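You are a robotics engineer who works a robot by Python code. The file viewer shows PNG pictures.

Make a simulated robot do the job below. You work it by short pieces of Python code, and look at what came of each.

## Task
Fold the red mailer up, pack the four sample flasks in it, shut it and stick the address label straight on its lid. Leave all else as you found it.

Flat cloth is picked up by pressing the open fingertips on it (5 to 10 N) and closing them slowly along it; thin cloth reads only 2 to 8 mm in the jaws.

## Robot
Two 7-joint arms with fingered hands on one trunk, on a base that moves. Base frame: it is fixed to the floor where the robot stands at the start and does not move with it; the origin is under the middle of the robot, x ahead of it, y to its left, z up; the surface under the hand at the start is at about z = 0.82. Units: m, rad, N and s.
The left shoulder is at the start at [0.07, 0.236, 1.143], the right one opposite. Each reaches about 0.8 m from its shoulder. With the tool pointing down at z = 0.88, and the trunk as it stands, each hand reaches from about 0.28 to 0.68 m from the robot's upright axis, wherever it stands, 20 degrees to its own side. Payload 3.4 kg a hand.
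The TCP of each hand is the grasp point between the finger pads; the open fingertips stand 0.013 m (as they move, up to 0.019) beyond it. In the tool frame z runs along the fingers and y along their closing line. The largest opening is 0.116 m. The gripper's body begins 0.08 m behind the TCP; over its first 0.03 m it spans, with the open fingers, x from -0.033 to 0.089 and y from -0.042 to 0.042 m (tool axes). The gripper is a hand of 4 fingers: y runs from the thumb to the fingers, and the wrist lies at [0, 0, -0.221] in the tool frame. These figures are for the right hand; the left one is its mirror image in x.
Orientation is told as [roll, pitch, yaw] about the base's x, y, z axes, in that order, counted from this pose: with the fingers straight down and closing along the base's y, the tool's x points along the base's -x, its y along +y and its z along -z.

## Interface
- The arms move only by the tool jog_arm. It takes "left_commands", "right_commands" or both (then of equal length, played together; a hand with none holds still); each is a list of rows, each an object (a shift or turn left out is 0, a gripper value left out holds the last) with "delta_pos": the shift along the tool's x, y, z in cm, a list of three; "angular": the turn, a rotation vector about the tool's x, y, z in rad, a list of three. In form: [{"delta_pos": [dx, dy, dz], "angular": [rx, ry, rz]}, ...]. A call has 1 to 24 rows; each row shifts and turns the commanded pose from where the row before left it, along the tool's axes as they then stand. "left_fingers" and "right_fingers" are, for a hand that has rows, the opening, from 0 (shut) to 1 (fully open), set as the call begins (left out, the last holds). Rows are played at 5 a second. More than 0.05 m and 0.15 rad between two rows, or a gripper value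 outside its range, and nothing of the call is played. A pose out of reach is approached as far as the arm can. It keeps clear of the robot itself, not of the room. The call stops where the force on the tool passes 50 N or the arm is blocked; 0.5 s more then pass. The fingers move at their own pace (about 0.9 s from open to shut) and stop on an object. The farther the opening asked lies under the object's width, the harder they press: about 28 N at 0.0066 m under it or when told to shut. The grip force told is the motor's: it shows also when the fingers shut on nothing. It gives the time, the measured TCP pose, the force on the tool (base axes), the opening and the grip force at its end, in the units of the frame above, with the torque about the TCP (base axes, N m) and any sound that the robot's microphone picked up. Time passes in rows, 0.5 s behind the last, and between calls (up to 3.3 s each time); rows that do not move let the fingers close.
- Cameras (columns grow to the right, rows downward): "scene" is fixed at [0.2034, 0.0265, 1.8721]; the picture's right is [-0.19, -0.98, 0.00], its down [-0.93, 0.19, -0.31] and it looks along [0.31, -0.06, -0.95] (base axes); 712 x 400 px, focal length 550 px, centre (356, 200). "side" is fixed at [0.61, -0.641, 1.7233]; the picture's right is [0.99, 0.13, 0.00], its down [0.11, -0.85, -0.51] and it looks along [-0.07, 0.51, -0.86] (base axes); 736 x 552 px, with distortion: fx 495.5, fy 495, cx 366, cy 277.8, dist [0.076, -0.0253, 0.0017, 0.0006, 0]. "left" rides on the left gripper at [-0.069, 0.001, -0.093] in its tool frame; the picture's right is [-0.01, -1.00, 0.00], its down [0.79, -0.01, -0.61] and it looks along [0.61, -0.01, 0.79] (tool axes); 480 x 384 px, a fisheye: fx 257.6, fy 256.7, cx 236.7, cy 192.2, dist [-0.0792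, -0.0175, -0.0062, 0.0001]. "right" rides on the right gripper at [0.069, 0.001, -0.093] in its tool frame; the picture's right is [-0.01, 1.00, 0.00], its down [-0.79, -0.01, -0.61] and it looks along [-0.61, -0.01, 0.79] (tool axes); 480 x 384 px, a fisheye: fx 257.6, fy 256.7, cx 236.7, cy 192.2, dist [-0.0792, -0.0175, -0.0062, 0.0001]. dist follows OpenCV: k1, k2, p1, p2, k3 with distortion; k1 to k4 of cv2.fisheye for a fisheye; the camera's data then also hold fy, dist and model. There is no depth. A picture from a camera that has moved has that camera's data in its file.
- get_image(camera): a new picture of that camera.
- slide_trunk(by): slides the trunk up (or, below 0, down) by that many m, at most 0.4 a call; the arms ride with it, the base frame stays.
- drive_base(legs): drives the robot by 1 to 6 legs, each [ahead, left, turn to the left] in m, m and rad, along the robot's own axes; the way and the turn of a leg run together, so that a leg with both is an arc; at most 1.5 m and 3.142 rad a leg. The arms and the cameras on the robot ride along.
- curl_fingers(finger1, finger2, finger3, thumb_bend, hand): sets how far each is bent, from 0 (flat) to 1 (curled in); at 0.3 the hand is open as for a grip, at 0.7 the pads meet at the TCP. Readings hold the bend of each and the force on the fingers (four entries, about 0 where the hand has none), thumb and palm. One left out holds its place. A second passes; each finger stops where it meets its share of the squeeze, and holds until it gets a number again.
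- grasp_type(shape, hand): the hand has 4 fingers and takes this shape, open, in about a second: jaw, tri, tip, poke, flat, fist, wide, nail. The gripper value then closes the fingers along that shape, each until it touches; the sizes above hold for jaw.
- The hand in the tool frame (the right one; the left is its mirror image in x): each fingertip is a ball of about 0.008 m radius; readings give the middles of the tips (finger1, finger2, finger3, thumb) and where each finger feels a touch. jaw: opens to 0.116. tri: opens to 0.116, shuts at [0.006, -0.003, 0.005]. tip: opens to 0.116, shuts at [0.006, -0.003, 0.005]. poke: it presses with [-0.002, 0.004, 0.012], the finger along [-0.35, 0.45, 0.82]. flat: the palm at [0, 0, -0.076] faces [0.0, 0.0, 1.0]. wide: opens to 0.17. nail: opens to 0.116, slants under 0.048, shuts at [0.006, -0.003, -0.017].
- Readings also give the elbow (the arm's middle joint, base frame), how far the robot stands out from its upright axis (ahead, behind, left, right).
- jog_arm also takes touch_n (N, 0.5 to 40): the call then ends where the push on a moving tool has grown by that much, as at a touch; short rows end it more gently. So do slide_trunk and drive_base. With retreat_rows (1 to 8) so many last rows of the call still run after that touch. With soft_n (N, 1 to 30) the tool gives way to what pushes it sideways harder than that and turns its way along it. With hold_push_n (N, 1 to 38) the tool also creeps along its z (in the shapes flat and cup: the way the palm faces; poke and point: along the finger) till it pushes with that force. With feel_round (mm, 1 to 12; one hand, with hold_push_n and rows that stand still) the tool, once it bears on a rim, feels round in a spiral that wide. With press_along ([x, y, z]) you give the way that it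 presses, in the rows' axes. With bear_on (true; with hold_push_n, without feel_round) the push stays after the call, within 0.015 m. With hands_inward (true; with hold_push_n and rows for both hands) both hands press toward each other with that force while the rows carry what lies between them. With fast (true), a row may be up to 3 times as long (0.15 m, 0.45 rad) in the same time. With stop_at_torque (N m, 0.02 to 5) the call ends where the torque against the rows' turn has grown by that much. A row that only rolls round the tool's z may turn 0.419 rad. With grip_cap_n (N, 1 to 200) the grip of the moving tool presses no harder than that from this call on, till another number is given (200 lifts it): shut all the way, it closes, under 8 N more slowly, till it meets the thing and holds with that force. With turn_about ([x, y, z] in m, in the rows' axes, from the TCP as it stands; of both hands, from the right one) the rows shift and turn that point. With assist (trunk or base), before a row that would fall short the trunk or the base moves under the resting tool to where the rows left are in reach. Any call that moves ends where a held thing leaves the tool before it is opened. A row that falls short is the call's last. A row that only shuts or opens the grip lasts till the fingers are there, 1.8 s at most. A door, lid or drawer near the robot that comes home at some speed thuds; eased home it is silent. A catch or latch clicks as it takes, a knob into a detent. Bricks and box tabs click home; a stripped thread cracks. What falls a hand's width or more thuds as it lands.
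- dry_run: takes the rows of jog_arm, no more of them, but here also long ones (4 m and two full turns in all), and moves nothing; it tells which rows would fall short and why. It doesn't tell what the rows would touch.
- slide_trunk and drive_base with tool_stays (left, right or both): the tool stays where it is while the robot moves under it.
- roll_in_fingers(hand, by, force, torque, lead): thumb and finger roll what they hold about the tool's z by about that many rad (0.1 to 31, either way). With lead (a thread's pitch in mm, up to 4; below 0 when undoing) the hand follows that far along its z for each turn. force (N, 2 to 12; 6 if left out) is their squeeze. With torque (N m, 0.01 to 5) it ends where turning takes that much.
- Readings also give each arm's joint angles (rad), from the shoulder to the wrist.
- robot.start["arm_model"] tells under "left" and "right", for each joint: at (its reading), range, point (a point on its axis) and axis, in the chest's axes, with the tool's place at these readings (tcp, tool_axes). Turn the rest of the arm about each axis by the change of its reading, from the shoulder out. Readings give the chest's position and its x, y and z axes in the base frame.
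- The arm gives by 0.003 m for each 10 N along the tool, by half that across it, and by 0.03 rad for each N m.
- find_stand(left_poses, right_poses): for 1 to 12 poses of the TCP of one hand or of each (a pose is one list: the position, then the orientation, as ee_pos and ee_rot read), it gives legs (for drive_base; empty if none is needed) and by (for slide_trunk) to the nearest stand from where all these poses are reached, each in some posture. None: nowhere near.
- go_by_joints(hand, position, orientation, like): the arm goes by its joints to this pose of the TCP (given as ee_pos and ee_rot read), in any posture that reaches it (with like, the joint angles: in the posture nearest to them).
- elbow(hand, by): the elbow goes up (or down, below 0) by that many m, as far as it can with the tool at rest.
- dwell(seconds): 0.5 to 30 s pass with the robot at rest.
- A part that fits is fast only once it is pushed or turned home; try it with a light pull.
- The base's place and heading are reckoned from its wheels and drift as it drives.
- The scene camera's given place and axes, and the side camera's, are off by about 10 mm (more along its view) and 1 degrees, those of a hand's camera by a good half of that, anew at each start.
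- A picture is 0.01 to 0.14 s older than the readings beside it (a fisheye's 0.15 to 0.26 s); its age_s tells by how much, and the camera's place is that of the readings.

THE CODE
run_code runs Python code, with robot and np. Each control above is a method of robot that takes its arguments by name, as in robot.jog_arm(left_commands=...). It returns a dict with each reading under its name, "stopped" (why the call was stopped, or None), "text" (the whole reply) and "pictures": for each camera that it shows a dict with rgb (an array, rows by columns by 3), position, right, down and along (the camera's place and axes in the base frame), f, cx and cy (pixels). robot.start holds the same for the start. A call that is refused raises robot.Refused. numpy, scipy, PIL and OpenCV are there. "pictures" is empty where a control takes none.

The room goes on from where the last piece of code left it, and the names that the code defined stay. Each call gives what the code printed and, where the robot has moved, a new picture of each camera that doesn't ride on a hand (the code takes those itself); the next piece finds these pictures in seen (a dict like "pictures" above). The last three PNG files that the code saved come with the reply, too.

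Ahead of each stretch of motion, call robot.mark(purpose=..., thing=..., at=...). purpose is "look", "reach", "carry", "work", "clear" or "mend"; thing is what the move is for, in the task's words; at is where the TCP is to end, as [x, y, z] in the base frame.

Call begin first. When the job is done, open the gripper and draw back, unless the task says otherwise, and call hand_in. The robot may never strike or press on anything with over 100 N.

Request:
begin()

```text
The code runs in /workdir/runs/start0.
t: 0.0
left_ee_pos: [0.3787, 0.2488, 1.0459]
left_ee_rot: [0.0, 0.0, -0.001]
left_wrist_force: [0.3, 0.4, 0.6]
left_moment: [0.02, 0.04, 0.0]
left_finger_gap: 0.116
left_grasp_force: 0.2
left_shape: jaw
left_bend: [0.3, 0.3, 0.3, 0.3]
left_finger forces: [0.0, 0.0, 0.1, 0.0, 0.1, 0.0]
left_fingertips: [[-0.0187, 0.0657, 0.0047], [0.0188, 0.0661, 0.0046], [0.0191, -0.0661, 0.005], [-0.0189, -0.066, 0.0054]]
left_joint angles: [1.391, 1.107, -0.939, 2.133, -1.379, 2.009, -0.525]
left_elbow: [0.2156, 0.4704, 1.1382]
right_ee_pos: [0.4582, -0.1209, 1.0725]
right_ee_rot: [0.001, 0.001, 0.0]
right_wrist_force: [0.2, 0.0, -0.7]
right_moment: [0.0, -0.04, 0.0]
right_finger_gap: 0.1156
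right_grasp_force: 0.2
right_shape: jaw
right_bend: [0.3, 0.3, 0.3, 0.3]
right_finger forces: [0.0, 0.0, 0.1, 0.0, 0.0, 0.0]
right_fingertips: [[0.0191, 0.0656, 0.0054], [-0.0187, 0.0659, 0.0054], [-0.019, -0.0648, 0.0053], [0.0187, -0.0663, 0.0047]]
right_joint angles: [1.607, 0.552, -1.143, 1.669, -1.492, 2.011, 2.712]
right_elbow: [0.3131, -0.3585, 1.1621]
trunk travel left (down, up): [-0.65, 0.29]
robot x, y, heading: [0.0019, -0.001, -0.003]
stands out: [0.506, 0.263, 0.544, 0.43]
chest position: [0.0027, 0.0008, 1.1429]
chest axes: [[1.0, 0.0, -0.0027], [0.0, 1.0, -0.0006], [0.0027, 0.0006, 1.0]]
at 0 s; pictures: scene, side
```

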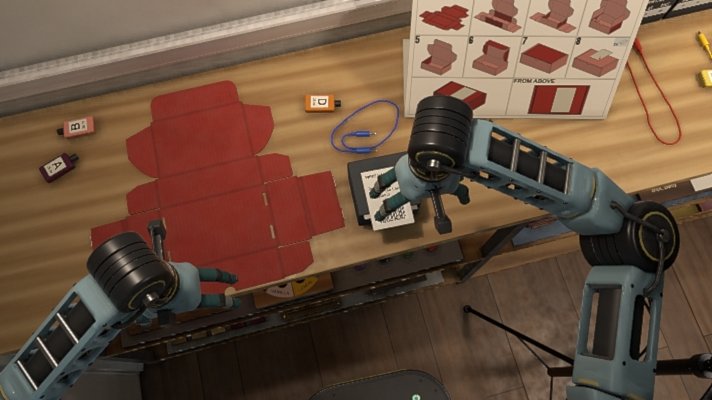

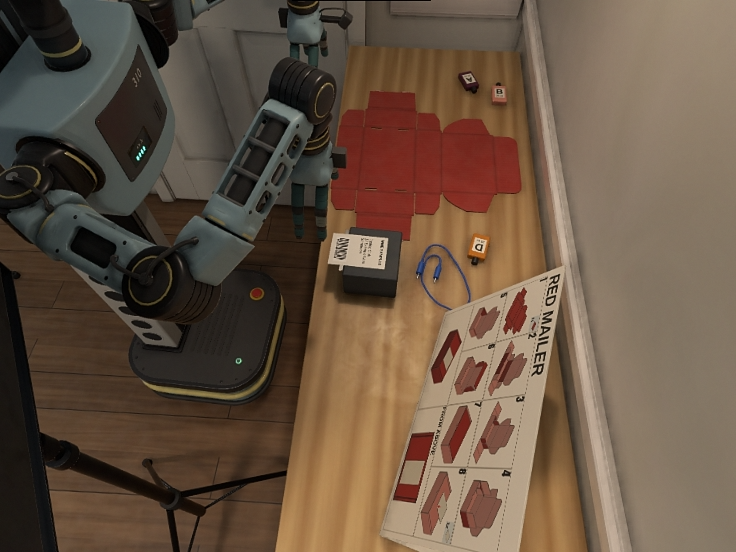

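```python
import numpy as np, cv2, os
from PIL import Image
print(os.getcwd())
print(robot.start.keys())
print(robot.start['pictures'].keys())
P={}
for c in ['scene','side','left','right']:
    r=robot.get_image(camera=c)
    p=r['pictures'][c]
    P[c]=p
    print(c,{k:v for k,v in p.items() if k!='rgb'})
    Image.fromarray(p['rgb']).save(f'{c}0.png')
def crop(img,box,s,name):
    x0,y0,x1,y1=box
    im=Image.fromarray(img[y0:y1,x0:x1]).resize(((x1-x0)*s,(y1-y0)*s),Image.BICUBIC)
    im.save(name)
crop(P['scene']['rgb'],(0,0,712,400),2,'a.png')
crop(P['left']['rgb'],(0,0,480,384),2,'b.png')
crop(P['right']['rgb'],(0,0,480,384),2,'c.png')
print(robot.start['arm_model'])
```

```text
/workdir/runs/start0
dict_keys(['stopped', 'text', 't', 'left_ee_pos', 'left_ee_rot', 'left_wrist_force', 'left_moment', 'left_finger_gap', 'left_grasp_force', 'left_shape', 'left_bend', 'left_finger forces', 'left_fingertips', 'left_joint angles', 'left_elbow', 'right_ee_pos', 'right_ee_rot', 'right_wrist_force', 'right_moment', 'right_finger_gap', 'right_grasp_force', 'right_shape', 'right_bend', 'right_finger forces', 'right_fingertips', 'right_joint angles', 'right_elbow', 'trunk travel left (down, up)', 'robot x, y, heading', 'stands out', 'chest position', 'chest axes', 'pictures', 'arm_model'])
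dict_keys(['scene', 'right', 'left', 'side'])
scene {'position': array([0.2034, 0.0265, 1.8721]), 'right': array([-0.1949, -0.9808,  0.    ]), 'down': array([-0.9318,  0.1852, -0.3122]), 'along': array([ 0.3062, -0.0608, -0.95  ]), 'f': 549.5, 'cx': 356.0, 'cy': 200.0, 'age_s': 0.018}
side {'position': array([ 0.61  , -0.641 ,  1.7233]), 'right': array([0.9914, 0.131 , 0.    ]), 'down': array([ 0.1126, -0.8523, -0.5108]), 'along': array([-0.0669,  0.5064, -0.8597]), 'f': 495.5, 'cx': 366.0, 'cy': 277.8, 'fy': 495.0, 'dist': array([ 0.076 , -0.0253,  0.0017,  0.0006,  0.    ]), 'model': 'radial', 'age_s': 0.037}
left {'position': array([0.4476, 0.2502, 1.1396]), 'right': array([ 8.1e-03, -1.0e+00,  2.0e-04]), 'down': array([-0.7951, -0.0063,  0.6064]), 'along': array([-0.6063, -0.0051, -0.7952]), 'f': 257.6, 'cx': 236.7, 'cy': 192.2, 'fy': 256.7, 'dist': array([-0.0792, -0.0175, -0.0062,  0.0001]), 'model': 'fisheye', 'age_s': 0.232}
right {'position': array([ 0.3899, -0.1202,  1.166 ]), 'right': array([1.01e-02, 1.00e+00, 1.00e-04]), 'down': array([ 0.7951, -0.0081,  0.6065]), 'along': array([ 0.6064, -0.006 , -0.7951]), 'f': 257.6, 'cx': 236.7, 'cy': 192.2, 'fy': 256.7, 'dist': array([-0.0792, -0.0175, -0.0062,  0.0001]), 'model': 'fisheye', 'age_s': 0.215}
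{'left': {'at': [1.39173, 1.10567, -0.93881, 2.13332, -1.37916, 2.00975, -0.52622], 'range': [[-1.15192, 2.96706], [-0.40143, 2.56563], [-2.56563, 2.56563], [0.03491, 2.51327], [-2.86234, 2.86234], [-2.00713, 2.00713], [-3.00197, 3.00197]], 'point': [[0.0669, 0.1685, 0.0004], [0.0669, 0.2354, 0.0004], [0.1031, 0.3088, -0.006], [0.211, 0.4695, -0.0079], [0.2781, 0.4096, 0.0385], [0.3715, 0.248, 0.1265], [0.3718, 0.248, 0.0715]], 'axis': [[0.0, -1.0, -0.0006], [0.1755, -0.0006, 0.9845], [-0.4415, -0.8938, 0.0782], [0.3782, -0.2645, -0.8871], [-0.4527, 0.7831, -0.4265], [0.8647, 0.5023, 0.0043], [-0.0046, -0.0007, 1.0]], 'slides': [False, False, False, False, False, False, False], 'tcp': [0.3725, 0.2482, -0.0949], 'tool_axes': [[-1.0, 0.0, -0.0046], [0.0, 1.0, 0.0007], [0.0046, 0.0007, -1.0]]}, 'right': {'at': [1.60727, 0.55152, -1.14371, 1.66853, -1.49173, 2.01044, 2.71189], 'range': [[-1.15192, 2.96706], [-0.40143, 2.56563], [-2.56563, 2.56563], [0.03491, 2.51327], [-2.86234, 2.86234], [-2.00713, 2.00713], [-3.00197, 3.00197]], 'point': [[0.0669, -0.1698, 0.0002], [0.0669, -0.2367, 0.0001], [0.1367, -0.2797, 0.0029], [0.3129, -0.3578, 0.0216], [0.3749, -0.2908, 0.0653], [0.4523, -0.121, 0.1536], [0.4525, -0.121, 0.0986]], 'axis': [[0.0, -1.0, -0.0006], [0.0392, 0.0006, -0.9992], [0.8511, -0.524, 0.0331], [-0.2526, -0.3534, 0.9007], [0.375, 0.8224, 0.4278], [-0.9091, 0.4165, -0.0038], [0.0044, 0.0006, -1.0]], 'slides': [False, False, False, False, False, False, False], 'tcp': [0.4532, -0.1209, -0.0678], 'tool_axes': [[-1.0, 0.0, -0.0044], [0.0, 1.0, 0.0006], [0.0044, 0.0006, -1.0]]}}
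at 0 s; pictures: a.png, b.png, c.png
```

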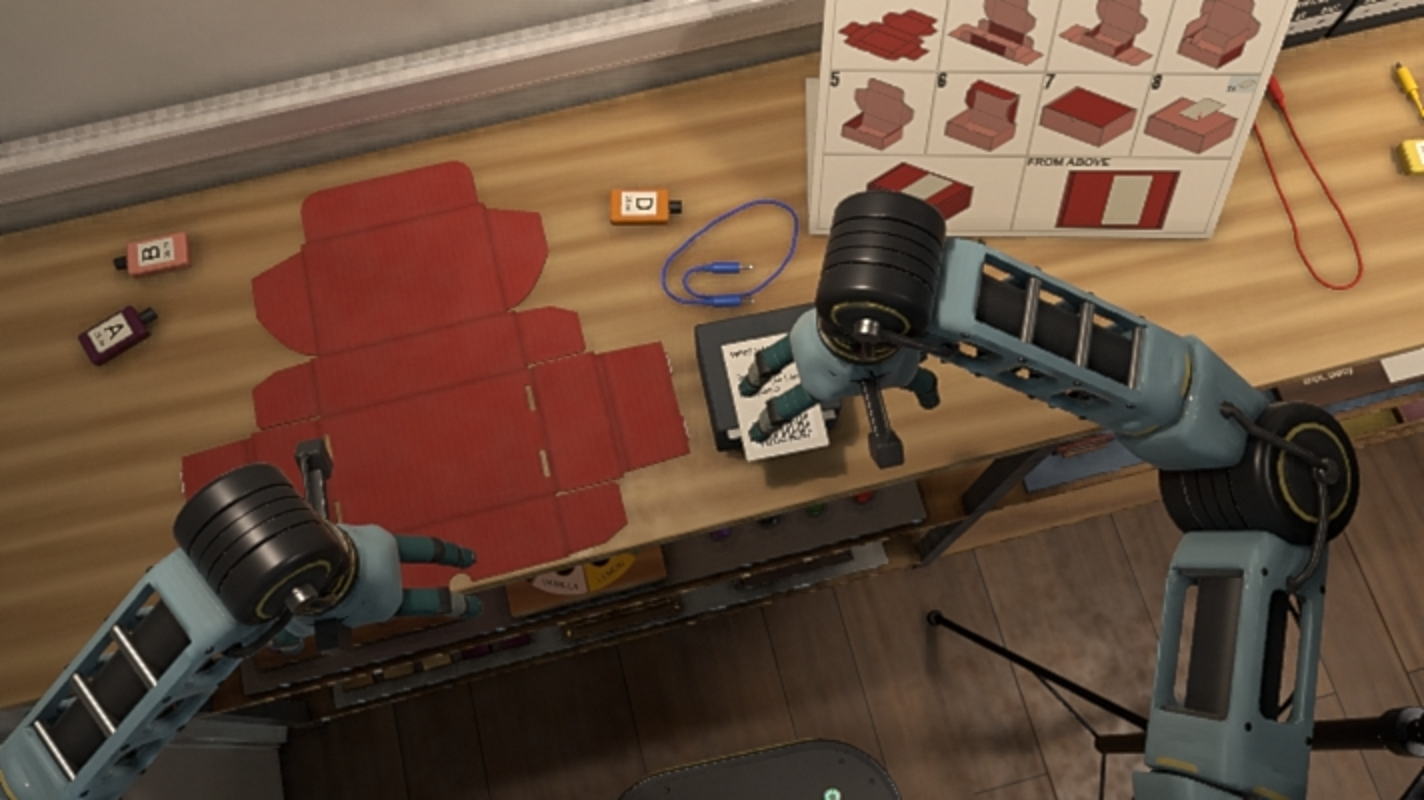

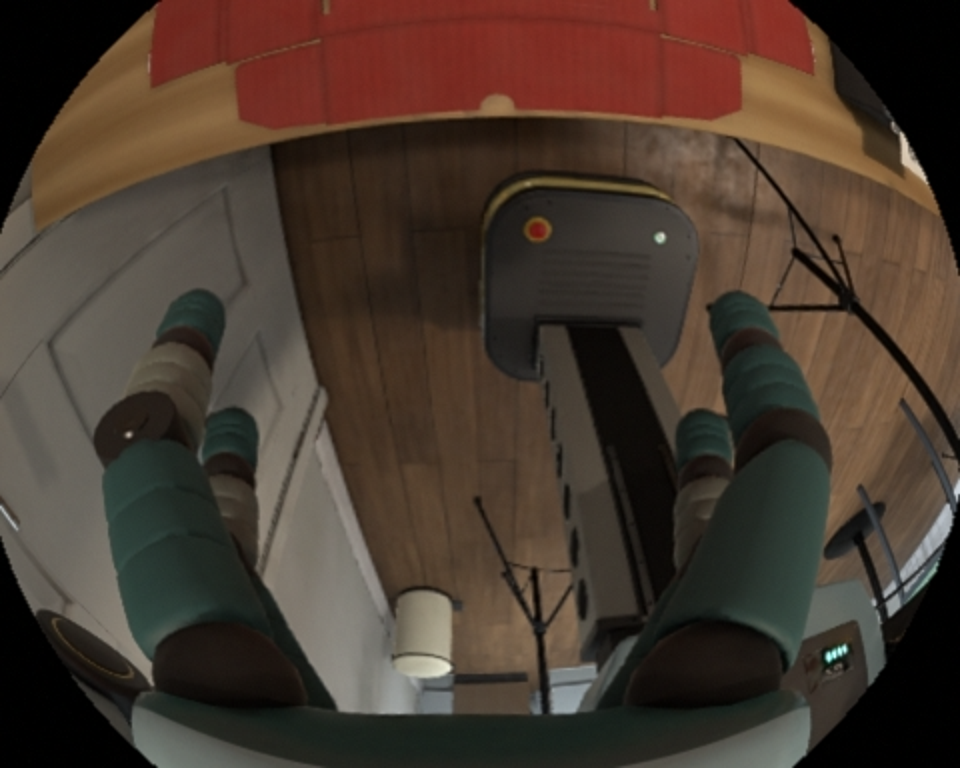

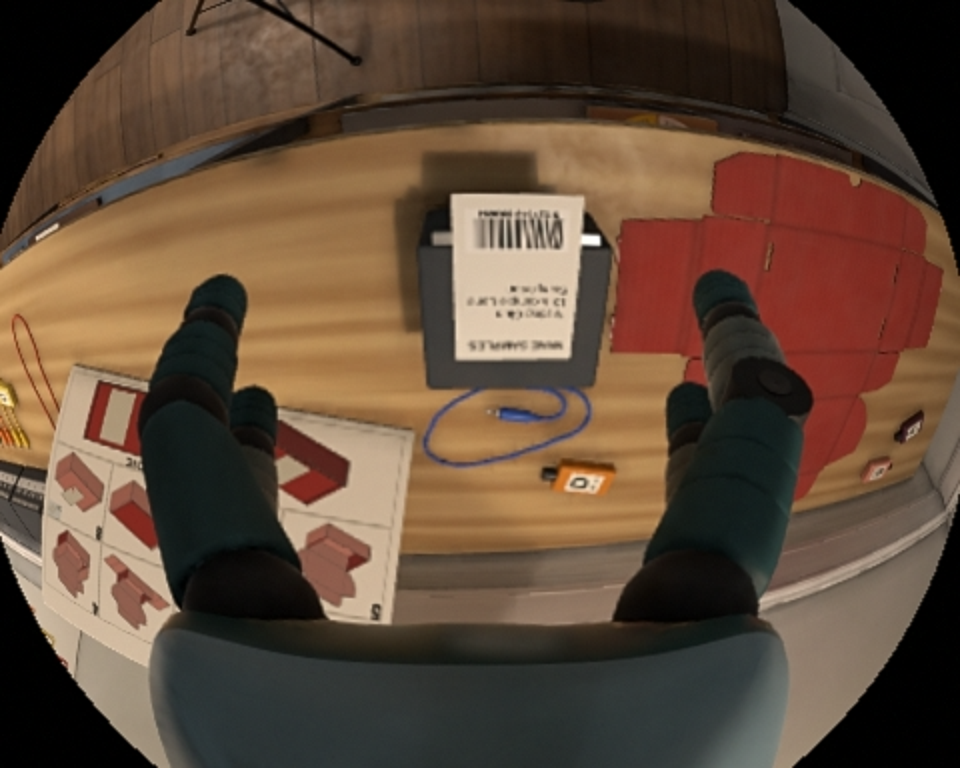

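```python
def avg(c,n=8):
    ims=[robot.get_image(camera=c)['pictures'][c] for i in range(n)]
    p=dict(ims[-1]); p['rgb']=np.mean([i['rgb'].astype(float) for i in ims],0).round().astype(np.uint8); return p
S=avg('side'); C=avg('scene')
src=np.float32([[564,266],[524,575],[381,535],[443,311]])
dst=np.float32([[0,0],[1500,0],[1500,1050],[0,1050]])
H=cv2.getPerspectiveTransform(src,dst)
Image.fromarray(cv2.warpPerspective(S['rgb'],H,(1500,1050),flags=cv2.INTER_CUBIC)).save('a.png')
crop(C['rgb'],(395,0,655,125),6,'b.png')
crop(S['rgb'],(300,30,560,320),4,'c.png')
```

```text
at 0 s; pictures: a.png, b.png, c.png
```

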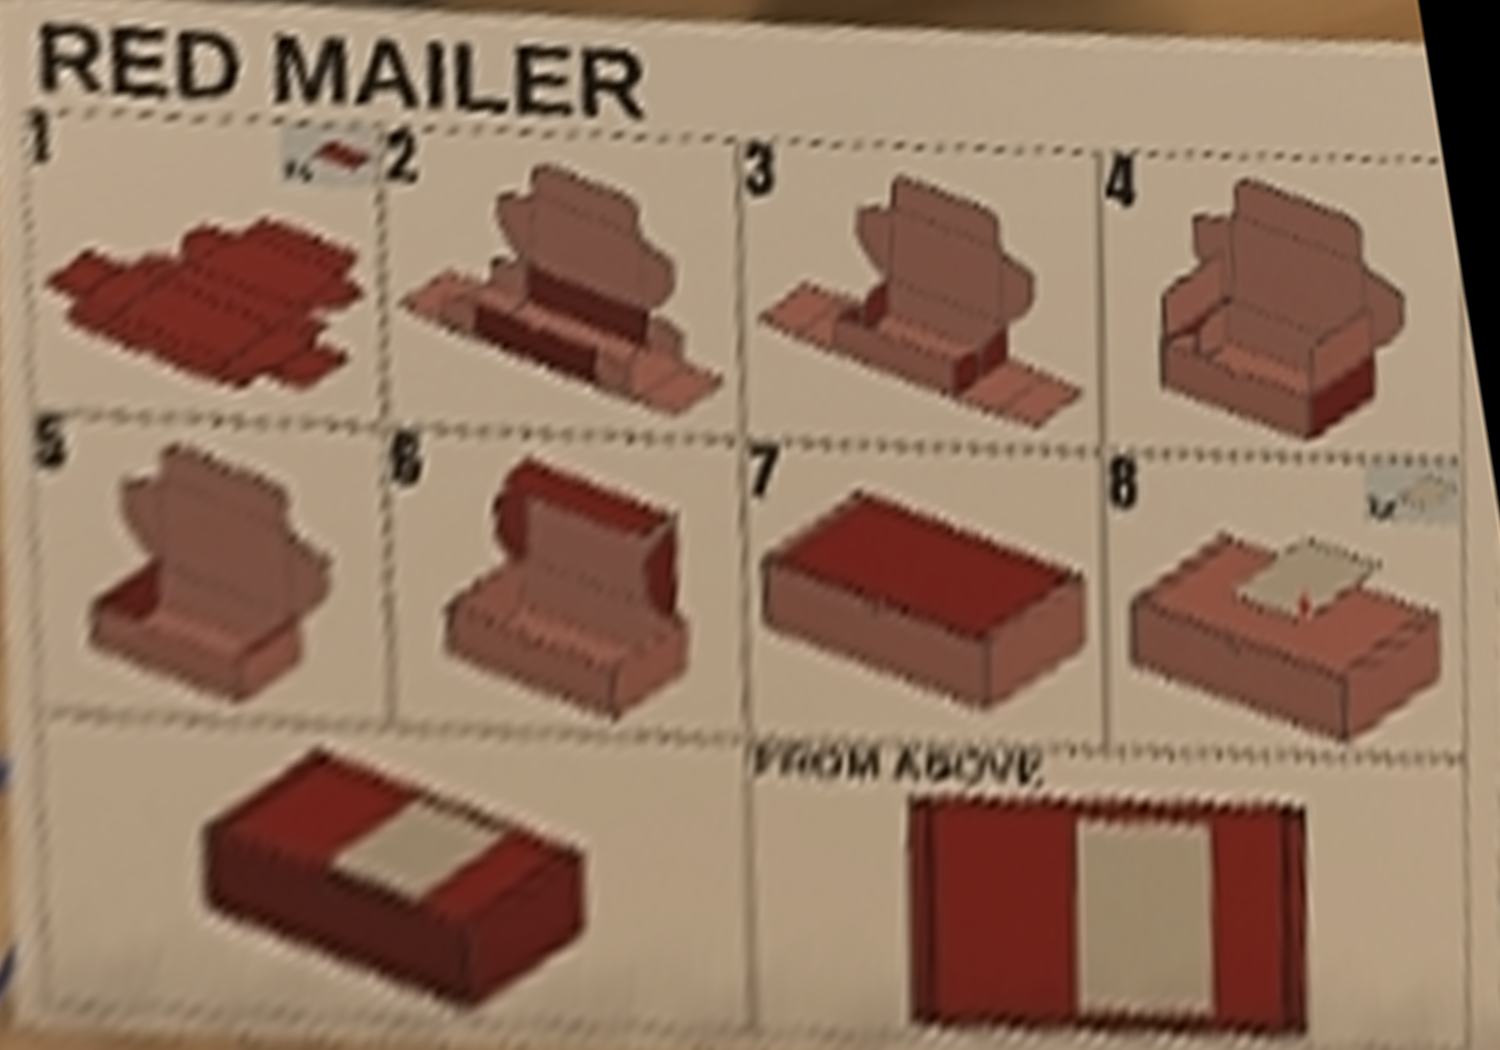

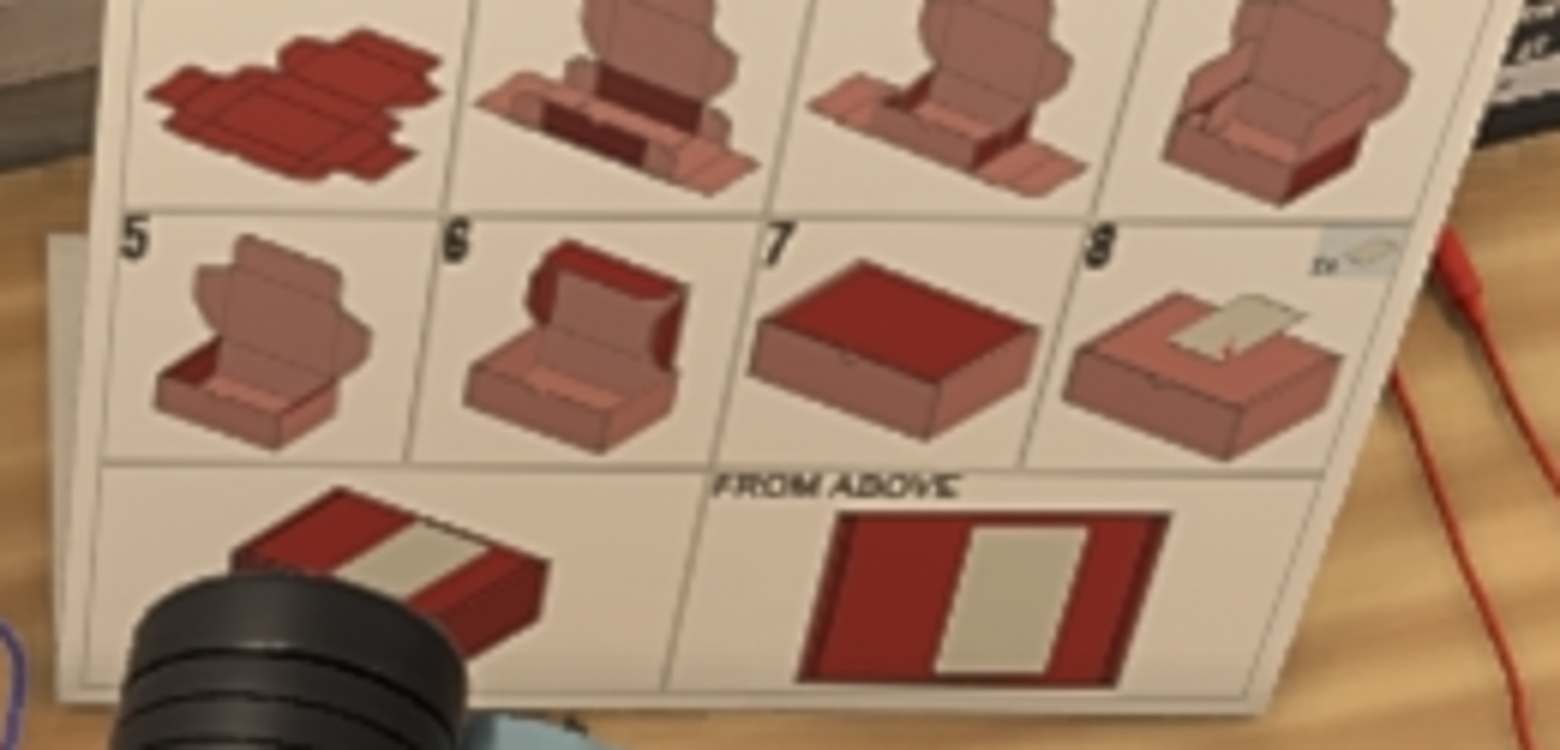

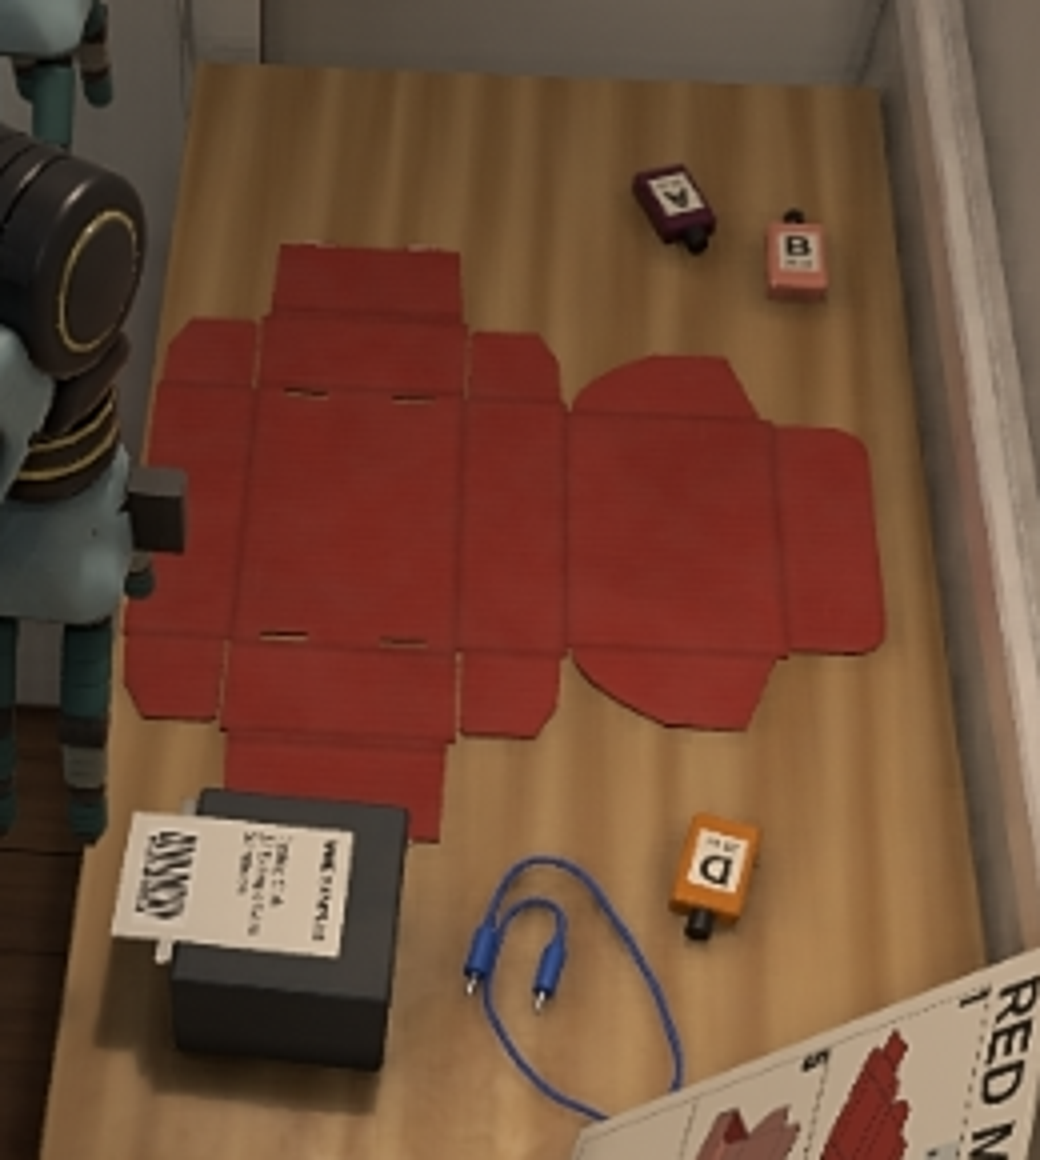

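```python
R0=avg('right'); L0=avg('left')
def proj(p,X):
    X=np.atleast_2d(np.asarray(X,float)); d=X-np.asarray(p['position'])
    x=d@np.asarray(p['right']); y=d@np.asarray(p['down']); z=d@np.asarray(p['along'])
    fx=p['f']; fy=p.get('fy',fx); m=p.get('model')
    if m=='fisheye':
        r=np.hypot(x,y); th=np.arctan2(r,z); k=p['dist']
        td=th*(1+k[0]*th**2+k[1]*th**4+k[2]*th**6+k[3]*th**8)
        s=td/np.maximum(r,1e-9); u=x*s; v=y*s
        u=np.where(th>1.35,1e3,u)
    else:
        u=x/z; v=y/z
        if m=='radial':
            k1,k2,p1,p2,k3=p['dist']; r2=u*u+v*v; g=1+k1*r2+k2*r2**2+k3*r2**3
            u,v=u*g+2*p1*u*v+p2*(r2+2*u*u), v*g+p1*(r2+2*v*v)+2*p2*u*v
    return np.stack([fx*u+p['cx'],fy*v+p['cy']],1)
def ray(p,uv):
    fx=p['f']; fy=p.get('fy',fx); m=p.get('model')
    u=(uv[0]-p['cx'])/fx; v=(uv[1]-p['cy'])/fy
    if m=='fisheye':
        td=np.hypot(u,v); k=p['dist']; th=td
        for i in range(50): th=td/(1+k[0]*th**2+k[1]*th**4+k[2]*th**6+k[3]*th**8)
        d=np.array([u/td*np.sin(th),v/td*np.sin(th),np.cos(th)])
    elif m=='radial':
        q=cv2.undistortPoints(np.array([[[u,v]]],float),np.eye(3),np.array(p['dist']))[0,0]; d=np.array([q[0],q[1],1])
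    else: d=np.array([u,v,1])
    w=d[0]*np.asarray(p['right'])+d[1]*np.asarray(p['down'])+d[2]*np.asarray(p['along'])
    return w/np.linalg.norm(w)
def onz(p,uv,z=0.82):
    w=ray(p,uv); o=np.asarray(p['position']); return o+w*(z-o[2])/w[2]
def tri(obs):
    A=np.zeros((3,3)); b=np.zeros(3)
    for p,uv in obs:
        w=ray(p,uv); M=np.eye(3)-np.outer(w,w); A+=M; b+=M@np.asarray(p['position'])
    X=np.linalg.solve(A,b); return X
def ortho(p,xr,yr,z=0.82,res=0.0006,grid=0.05,name=None):
    xs=np.arange(xr[1],xr[0],-res); ys=np.arange(yr[1],yr[0],-res)
    XX,YY=np.meshgrid(xs,ys,indexing='ij')
    uv=proj(p,np.stack([XX.ravel(),YY.ravel(),np.full(XX.size,z)],1)).astype(np.float32)
    im=cv2.remap(p['rgb'],uv[:,0].reshape(XX.shape),uv[:,1].reshape(XX.shape),cv2.INTER_CUBIC)
    im=np.ascontiguousarray(im)
    if grid:
        ov=im.copy()
        for x in np.arange(np.ceil(xr[0]/grid)*grid,xr[1],grid):
            r=int(round((xr[1]-x)/res)); cv2.line(ov,(0,r),(im.shape[1],r),(0,255,255),1); cv2.putText(im,f'{x:.2f}',(2,r-2),0,0.45,(255,255,255),1);cv2.putText(ov,f'{x:.2f}',(2,r-2),0,0.45,(255,255,255),1)
        for y in np.arange(np.ceil(yr[0]/grid)*grid,yr[1],grid):
            c=int(round((yr[1]-y)/res)); cv2.line(ov,(c,0),(c,im.shape[0]),(0,255,255),1); cv2.putText(im,f'{y:.2f}',(c+2,12),0,0.45,(255,255,255),1);cv2.putText(ov,f'{y:.2f}',(c+2,12),0,0.45,(255,255,255),1)
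        im=cv2.addWeighted(im,0.7,ov,0.3,0)
    if name: Image.fromarray(im).save(name)
    return im
ortho(C,(0.3,0.95),(-0.25,0.65),name='a.png')
ortho(S,(0.3,0.95),(-0.25,0.65),name='b.png')
a=cv2.resize(C['rgb'][0:150,612:712],None,fx=6,fy=6,interpolation=cv2.INTER_CUBIC)
b=cv2.resize(R0['rgb'][140:290,0:100],None,fx=6,fy=6,interpolation=cv2.INTER_CUBIC)
Image.fromarray(np.hstack([a,b])).save('c.png')
print(onz(C,(708,78),0.83))
```

```text
[ 0.66278448 -0.83753475  0.83      ]
at 0 s; pictures: a.png, b.png, c.png
```

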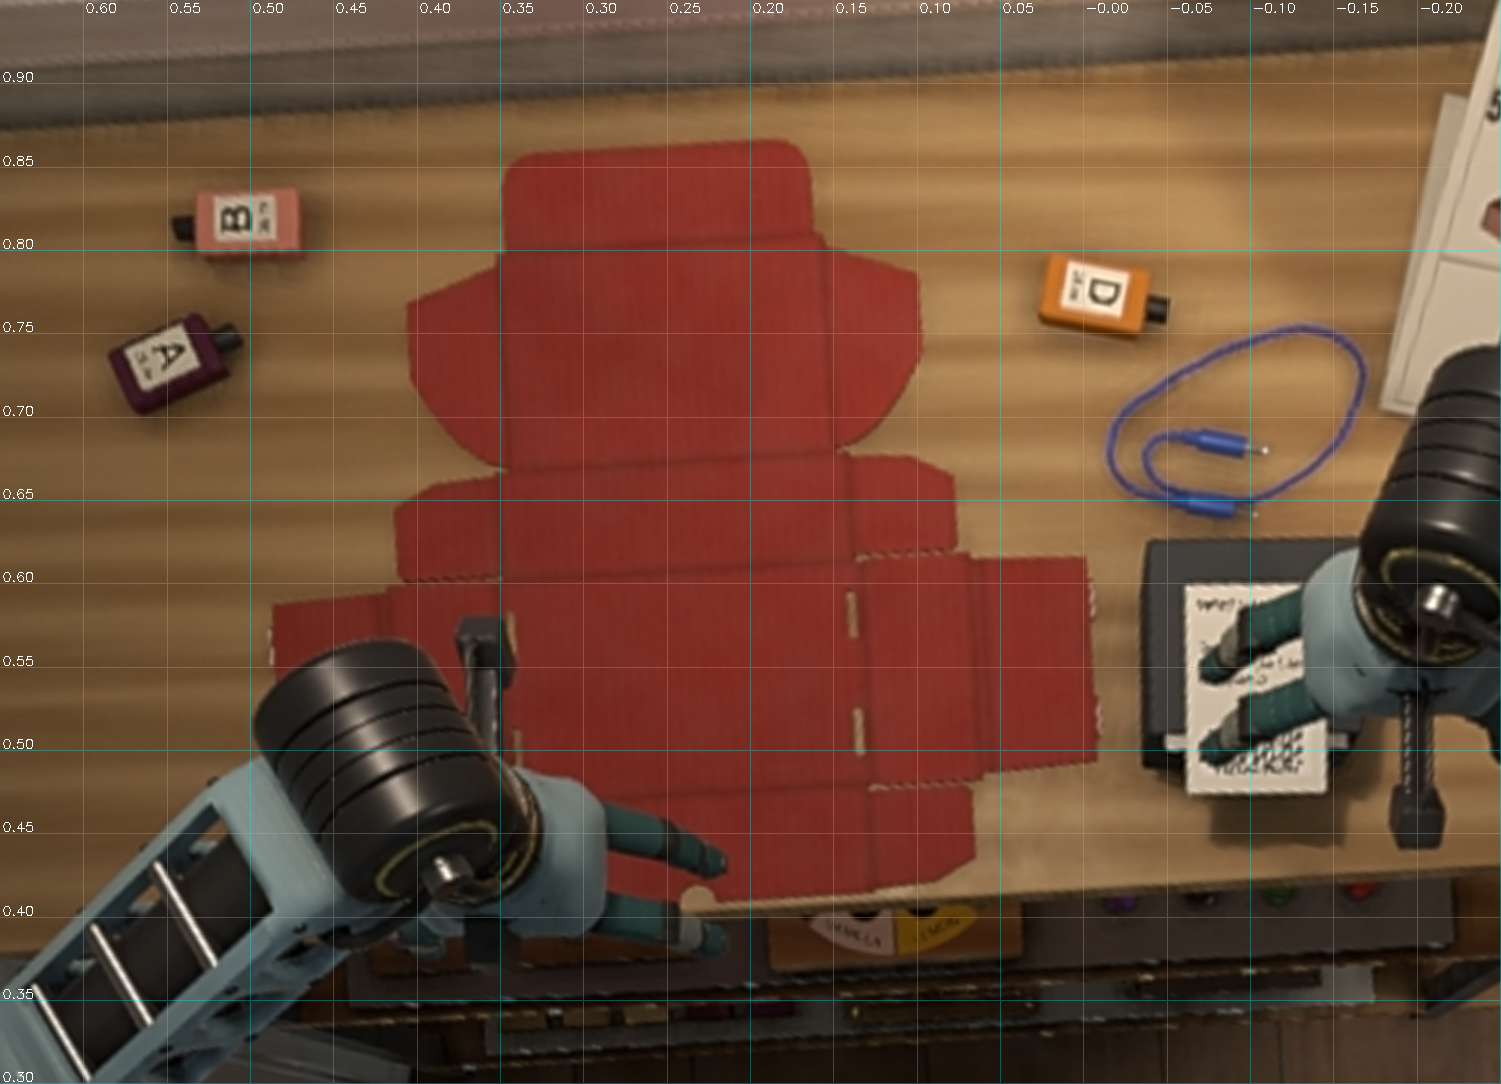

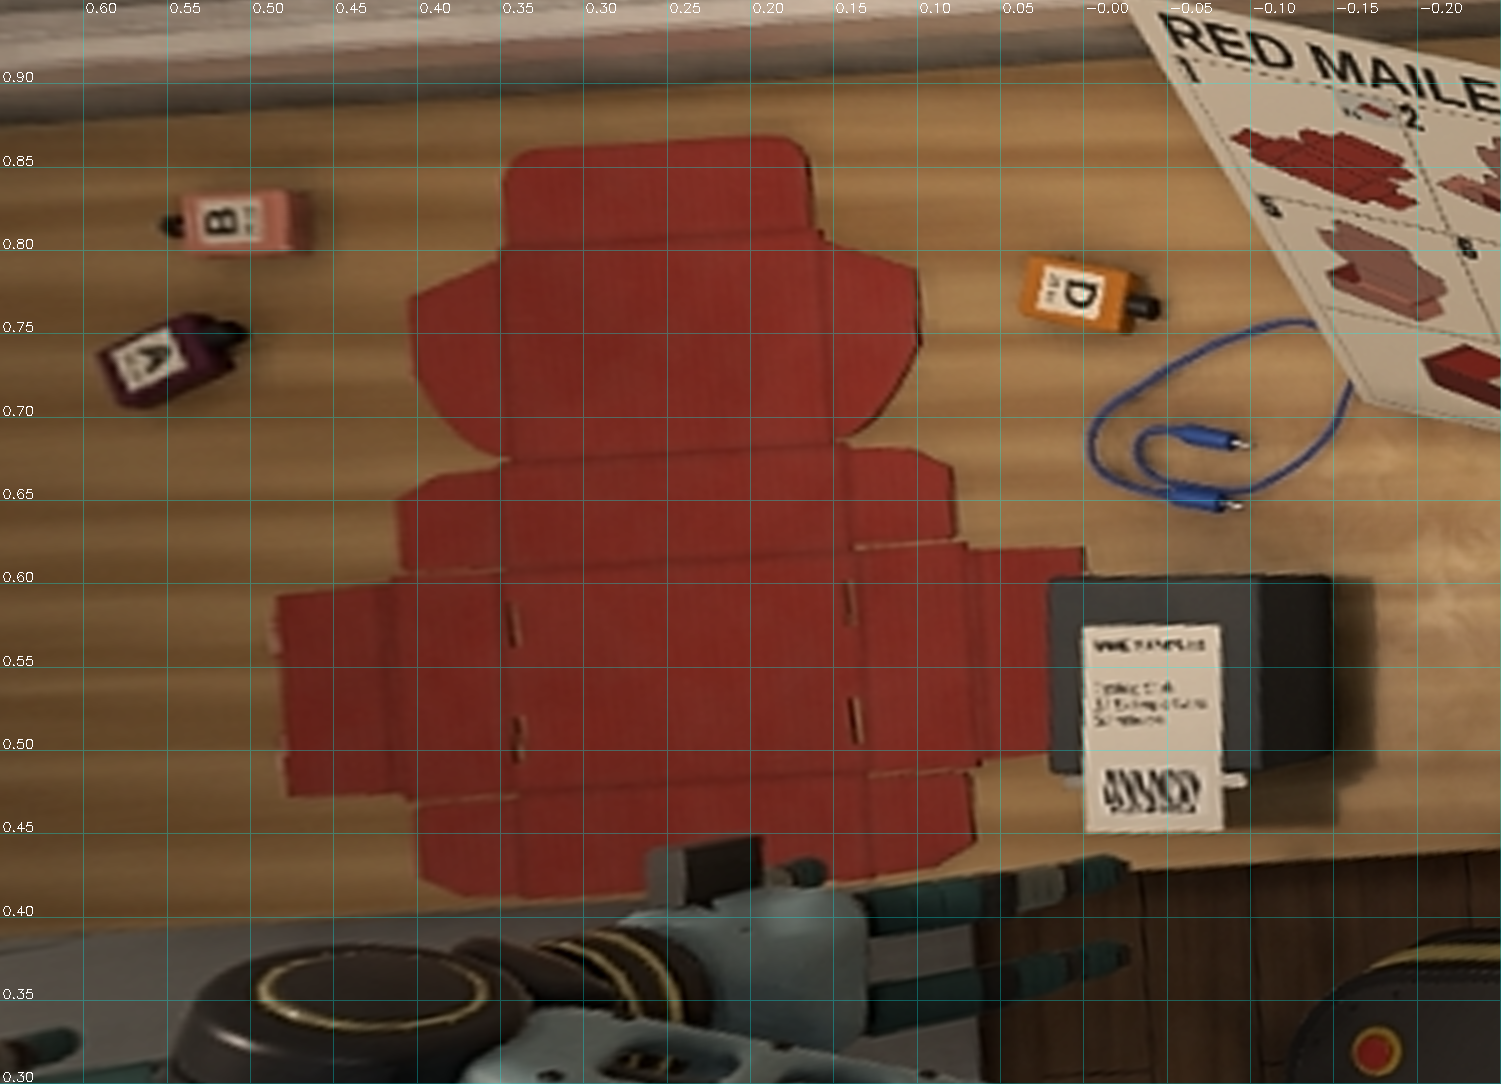

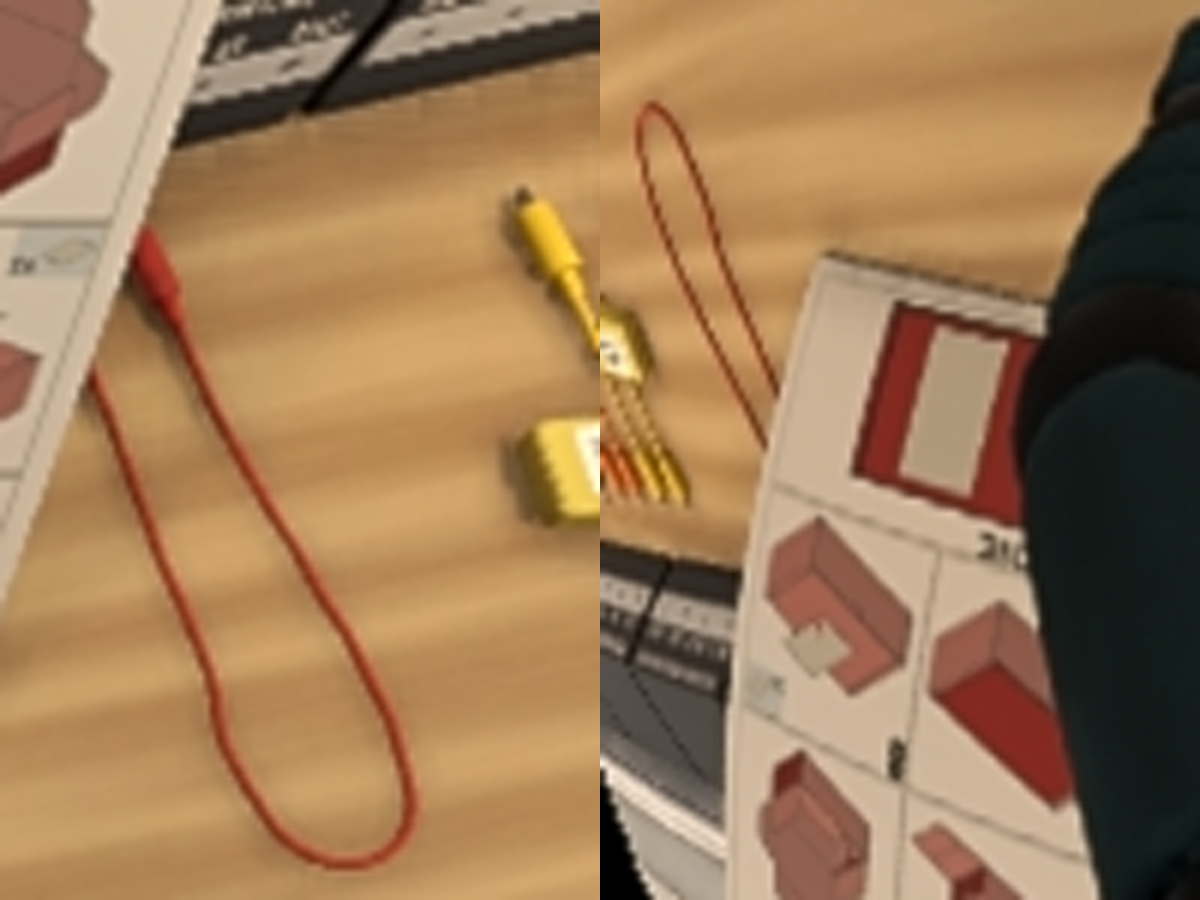

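```python
S=avg('side',16); C=avg('scene',16); R0=avg('right',12); L0=avg('left',12)
crop(S['rgb'],(325,80,535,250),7,'a.png')
crop(R0['rgb'],(290,60,480,260),6,'b.png')
crop(L0['rgb'],(40,0,440,90),4,'c.png')
for uv in [(468,308),(550,371),(550,400)]: print(onz(C,uv,0.0))
for uv in [(148,461),(287,473),(60,470)]: print(onz(S,uv,0.0))
```

```text
[ 0.35766276 -0.3887112   0.        ]
[ 0.10940152 -0.59822264  0.        ]
[ 0.02430281 -0.57134201  0.        ]
[-1.37610757e-01 -4.06923451e-01  2.22044605e-16]
[ 0.31825064 -0.38943421  0.        ]
[-0.40302996 -0.46386682  0.        ]
at 0 s; pictures: a.png, b.png, c.png
```

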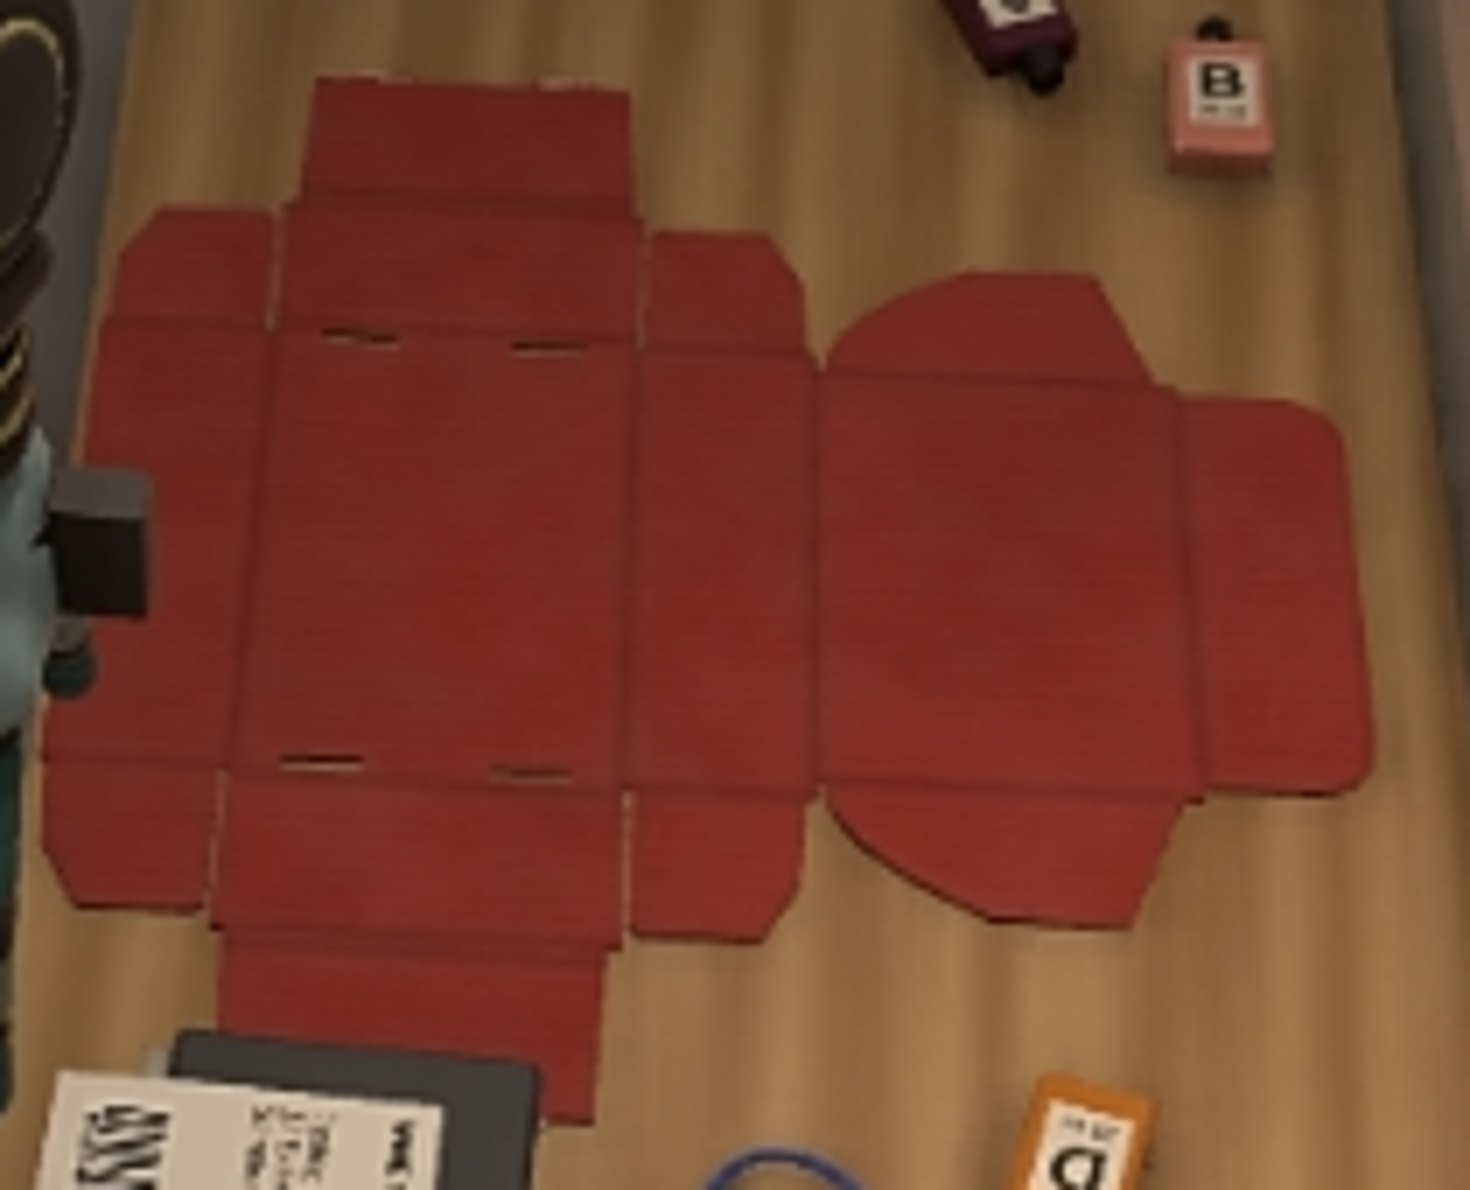

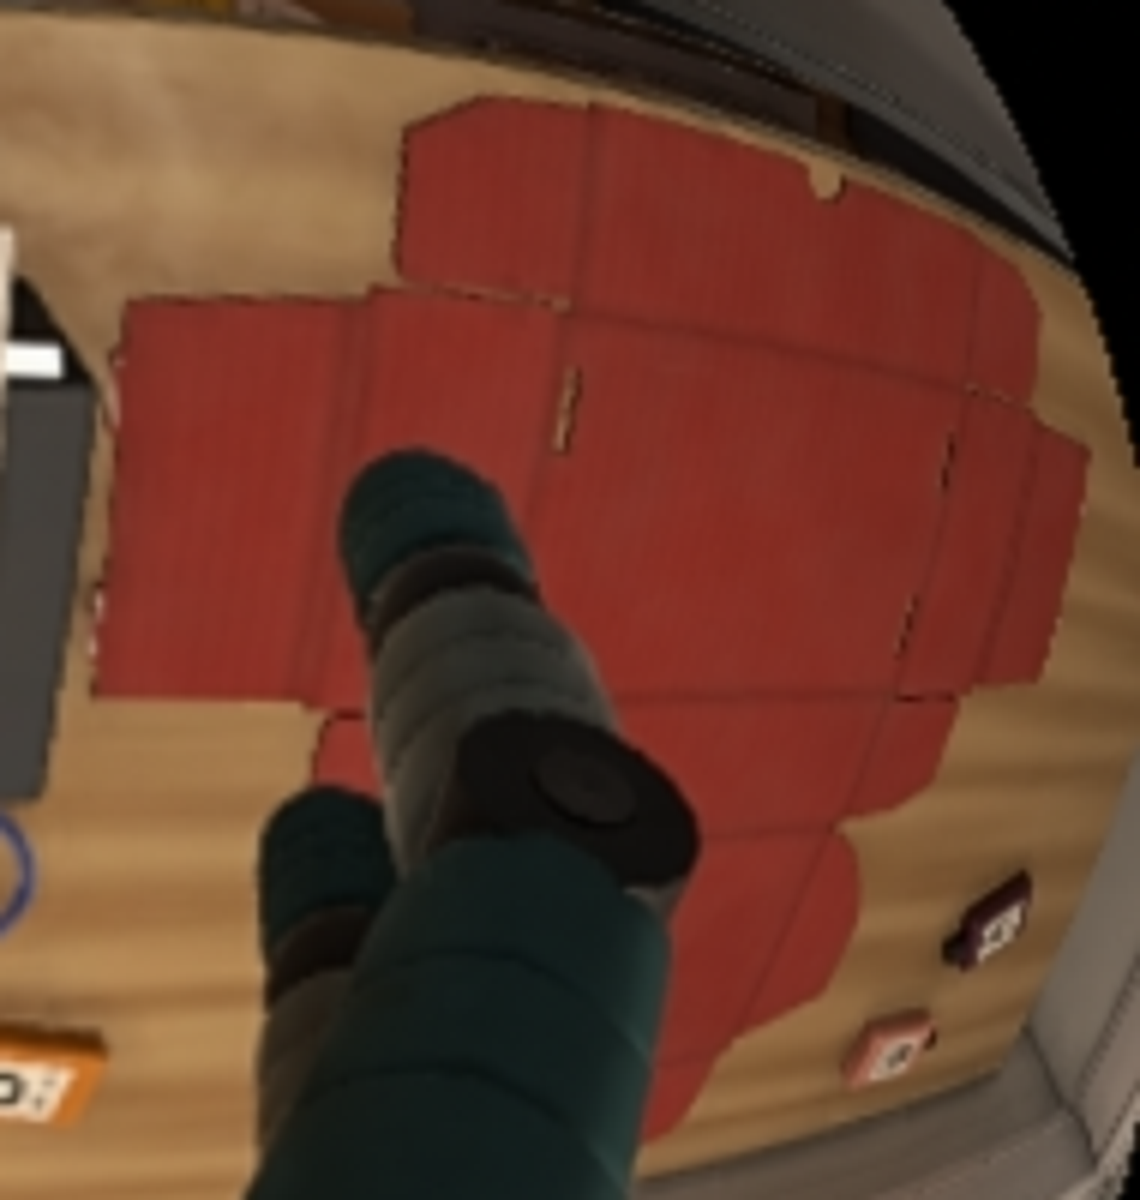

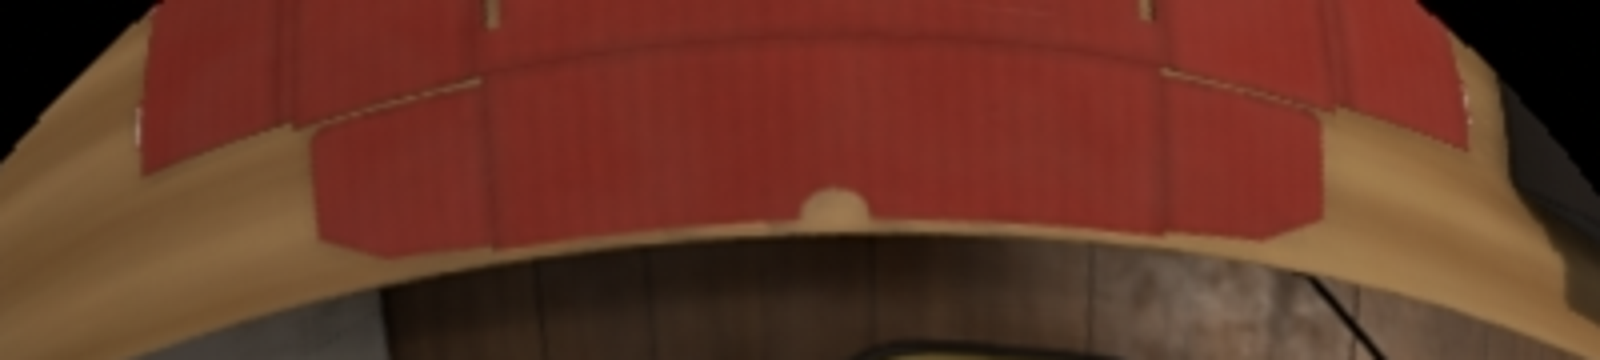

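```python
def gam(im,g=0.55): return (255*(im/255.)**g).astype(np.uint8)
a=cv2.resize(gam(R0['rgb'][125:255,60:160]),None,fx=7,fy=7,interpolation=cv2.INTER_CUBIC)
b=cv2.resize(gam(R0['rgb'][125:255,320:420]),None,fx=7,fy=7,interpolation=cv2.INTER_CUBIC)
Image.fromarray(np.hstack([a,b])).save('a.png')
a=cv2.resize(gam(L0['rgb'][130:260,40:140]),None,fx=7,fy=7,interpolation=cv2.INTER_CUBIC)
b=cv2.resize(gam(L0['rgb'][130:260,325:425]),None,fx=7,fy=7,interpolation=cv2.INTER_CUBIC)
Image.fromarray(np.hstack([a,b])).save('b.png')
crop(gam(S['rgb'],0.7),(0,0,736,552),2,'c.png')
print('table far left end',onz(S,(350,47)),onz(S,(520,52)))
print('door bottom',onz(S,(200,202),0),onz(S,(290,207),0))
print('door bottom L',onz(L0,(136,75),0),onz(L0,(160,195),0))
print('base',[onz(S,uv,0.25).round(3) for uv in [(285,300),(270,375),(245,395),(140,370),(262,272)]])
```

```text
table far left end [0.3923739  0.65302324 0.82      ] [0.87471063 0.68834343 0.82      ]
door bottom [-3.00829269e-01  6.64519814e-01  2.22044605e-16] [0.09602081 0.69070822 0.        ]
door bottom L [0.26826865 0.72059192 0.        ] [-0.44543403  0.68977412  0.        ]
base [array([0.237, 0.105, 0.25 ]), array([ 0.248, -0.157,  0.25 ]), array([ 0.188, -0.228,  0.25 ]), array([-0.149, -0.19 ,  0.25 ]), array([0.134, 0.203, 0.25 ])]
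at 0 s; pictures: a.png, b.png, c.png
```

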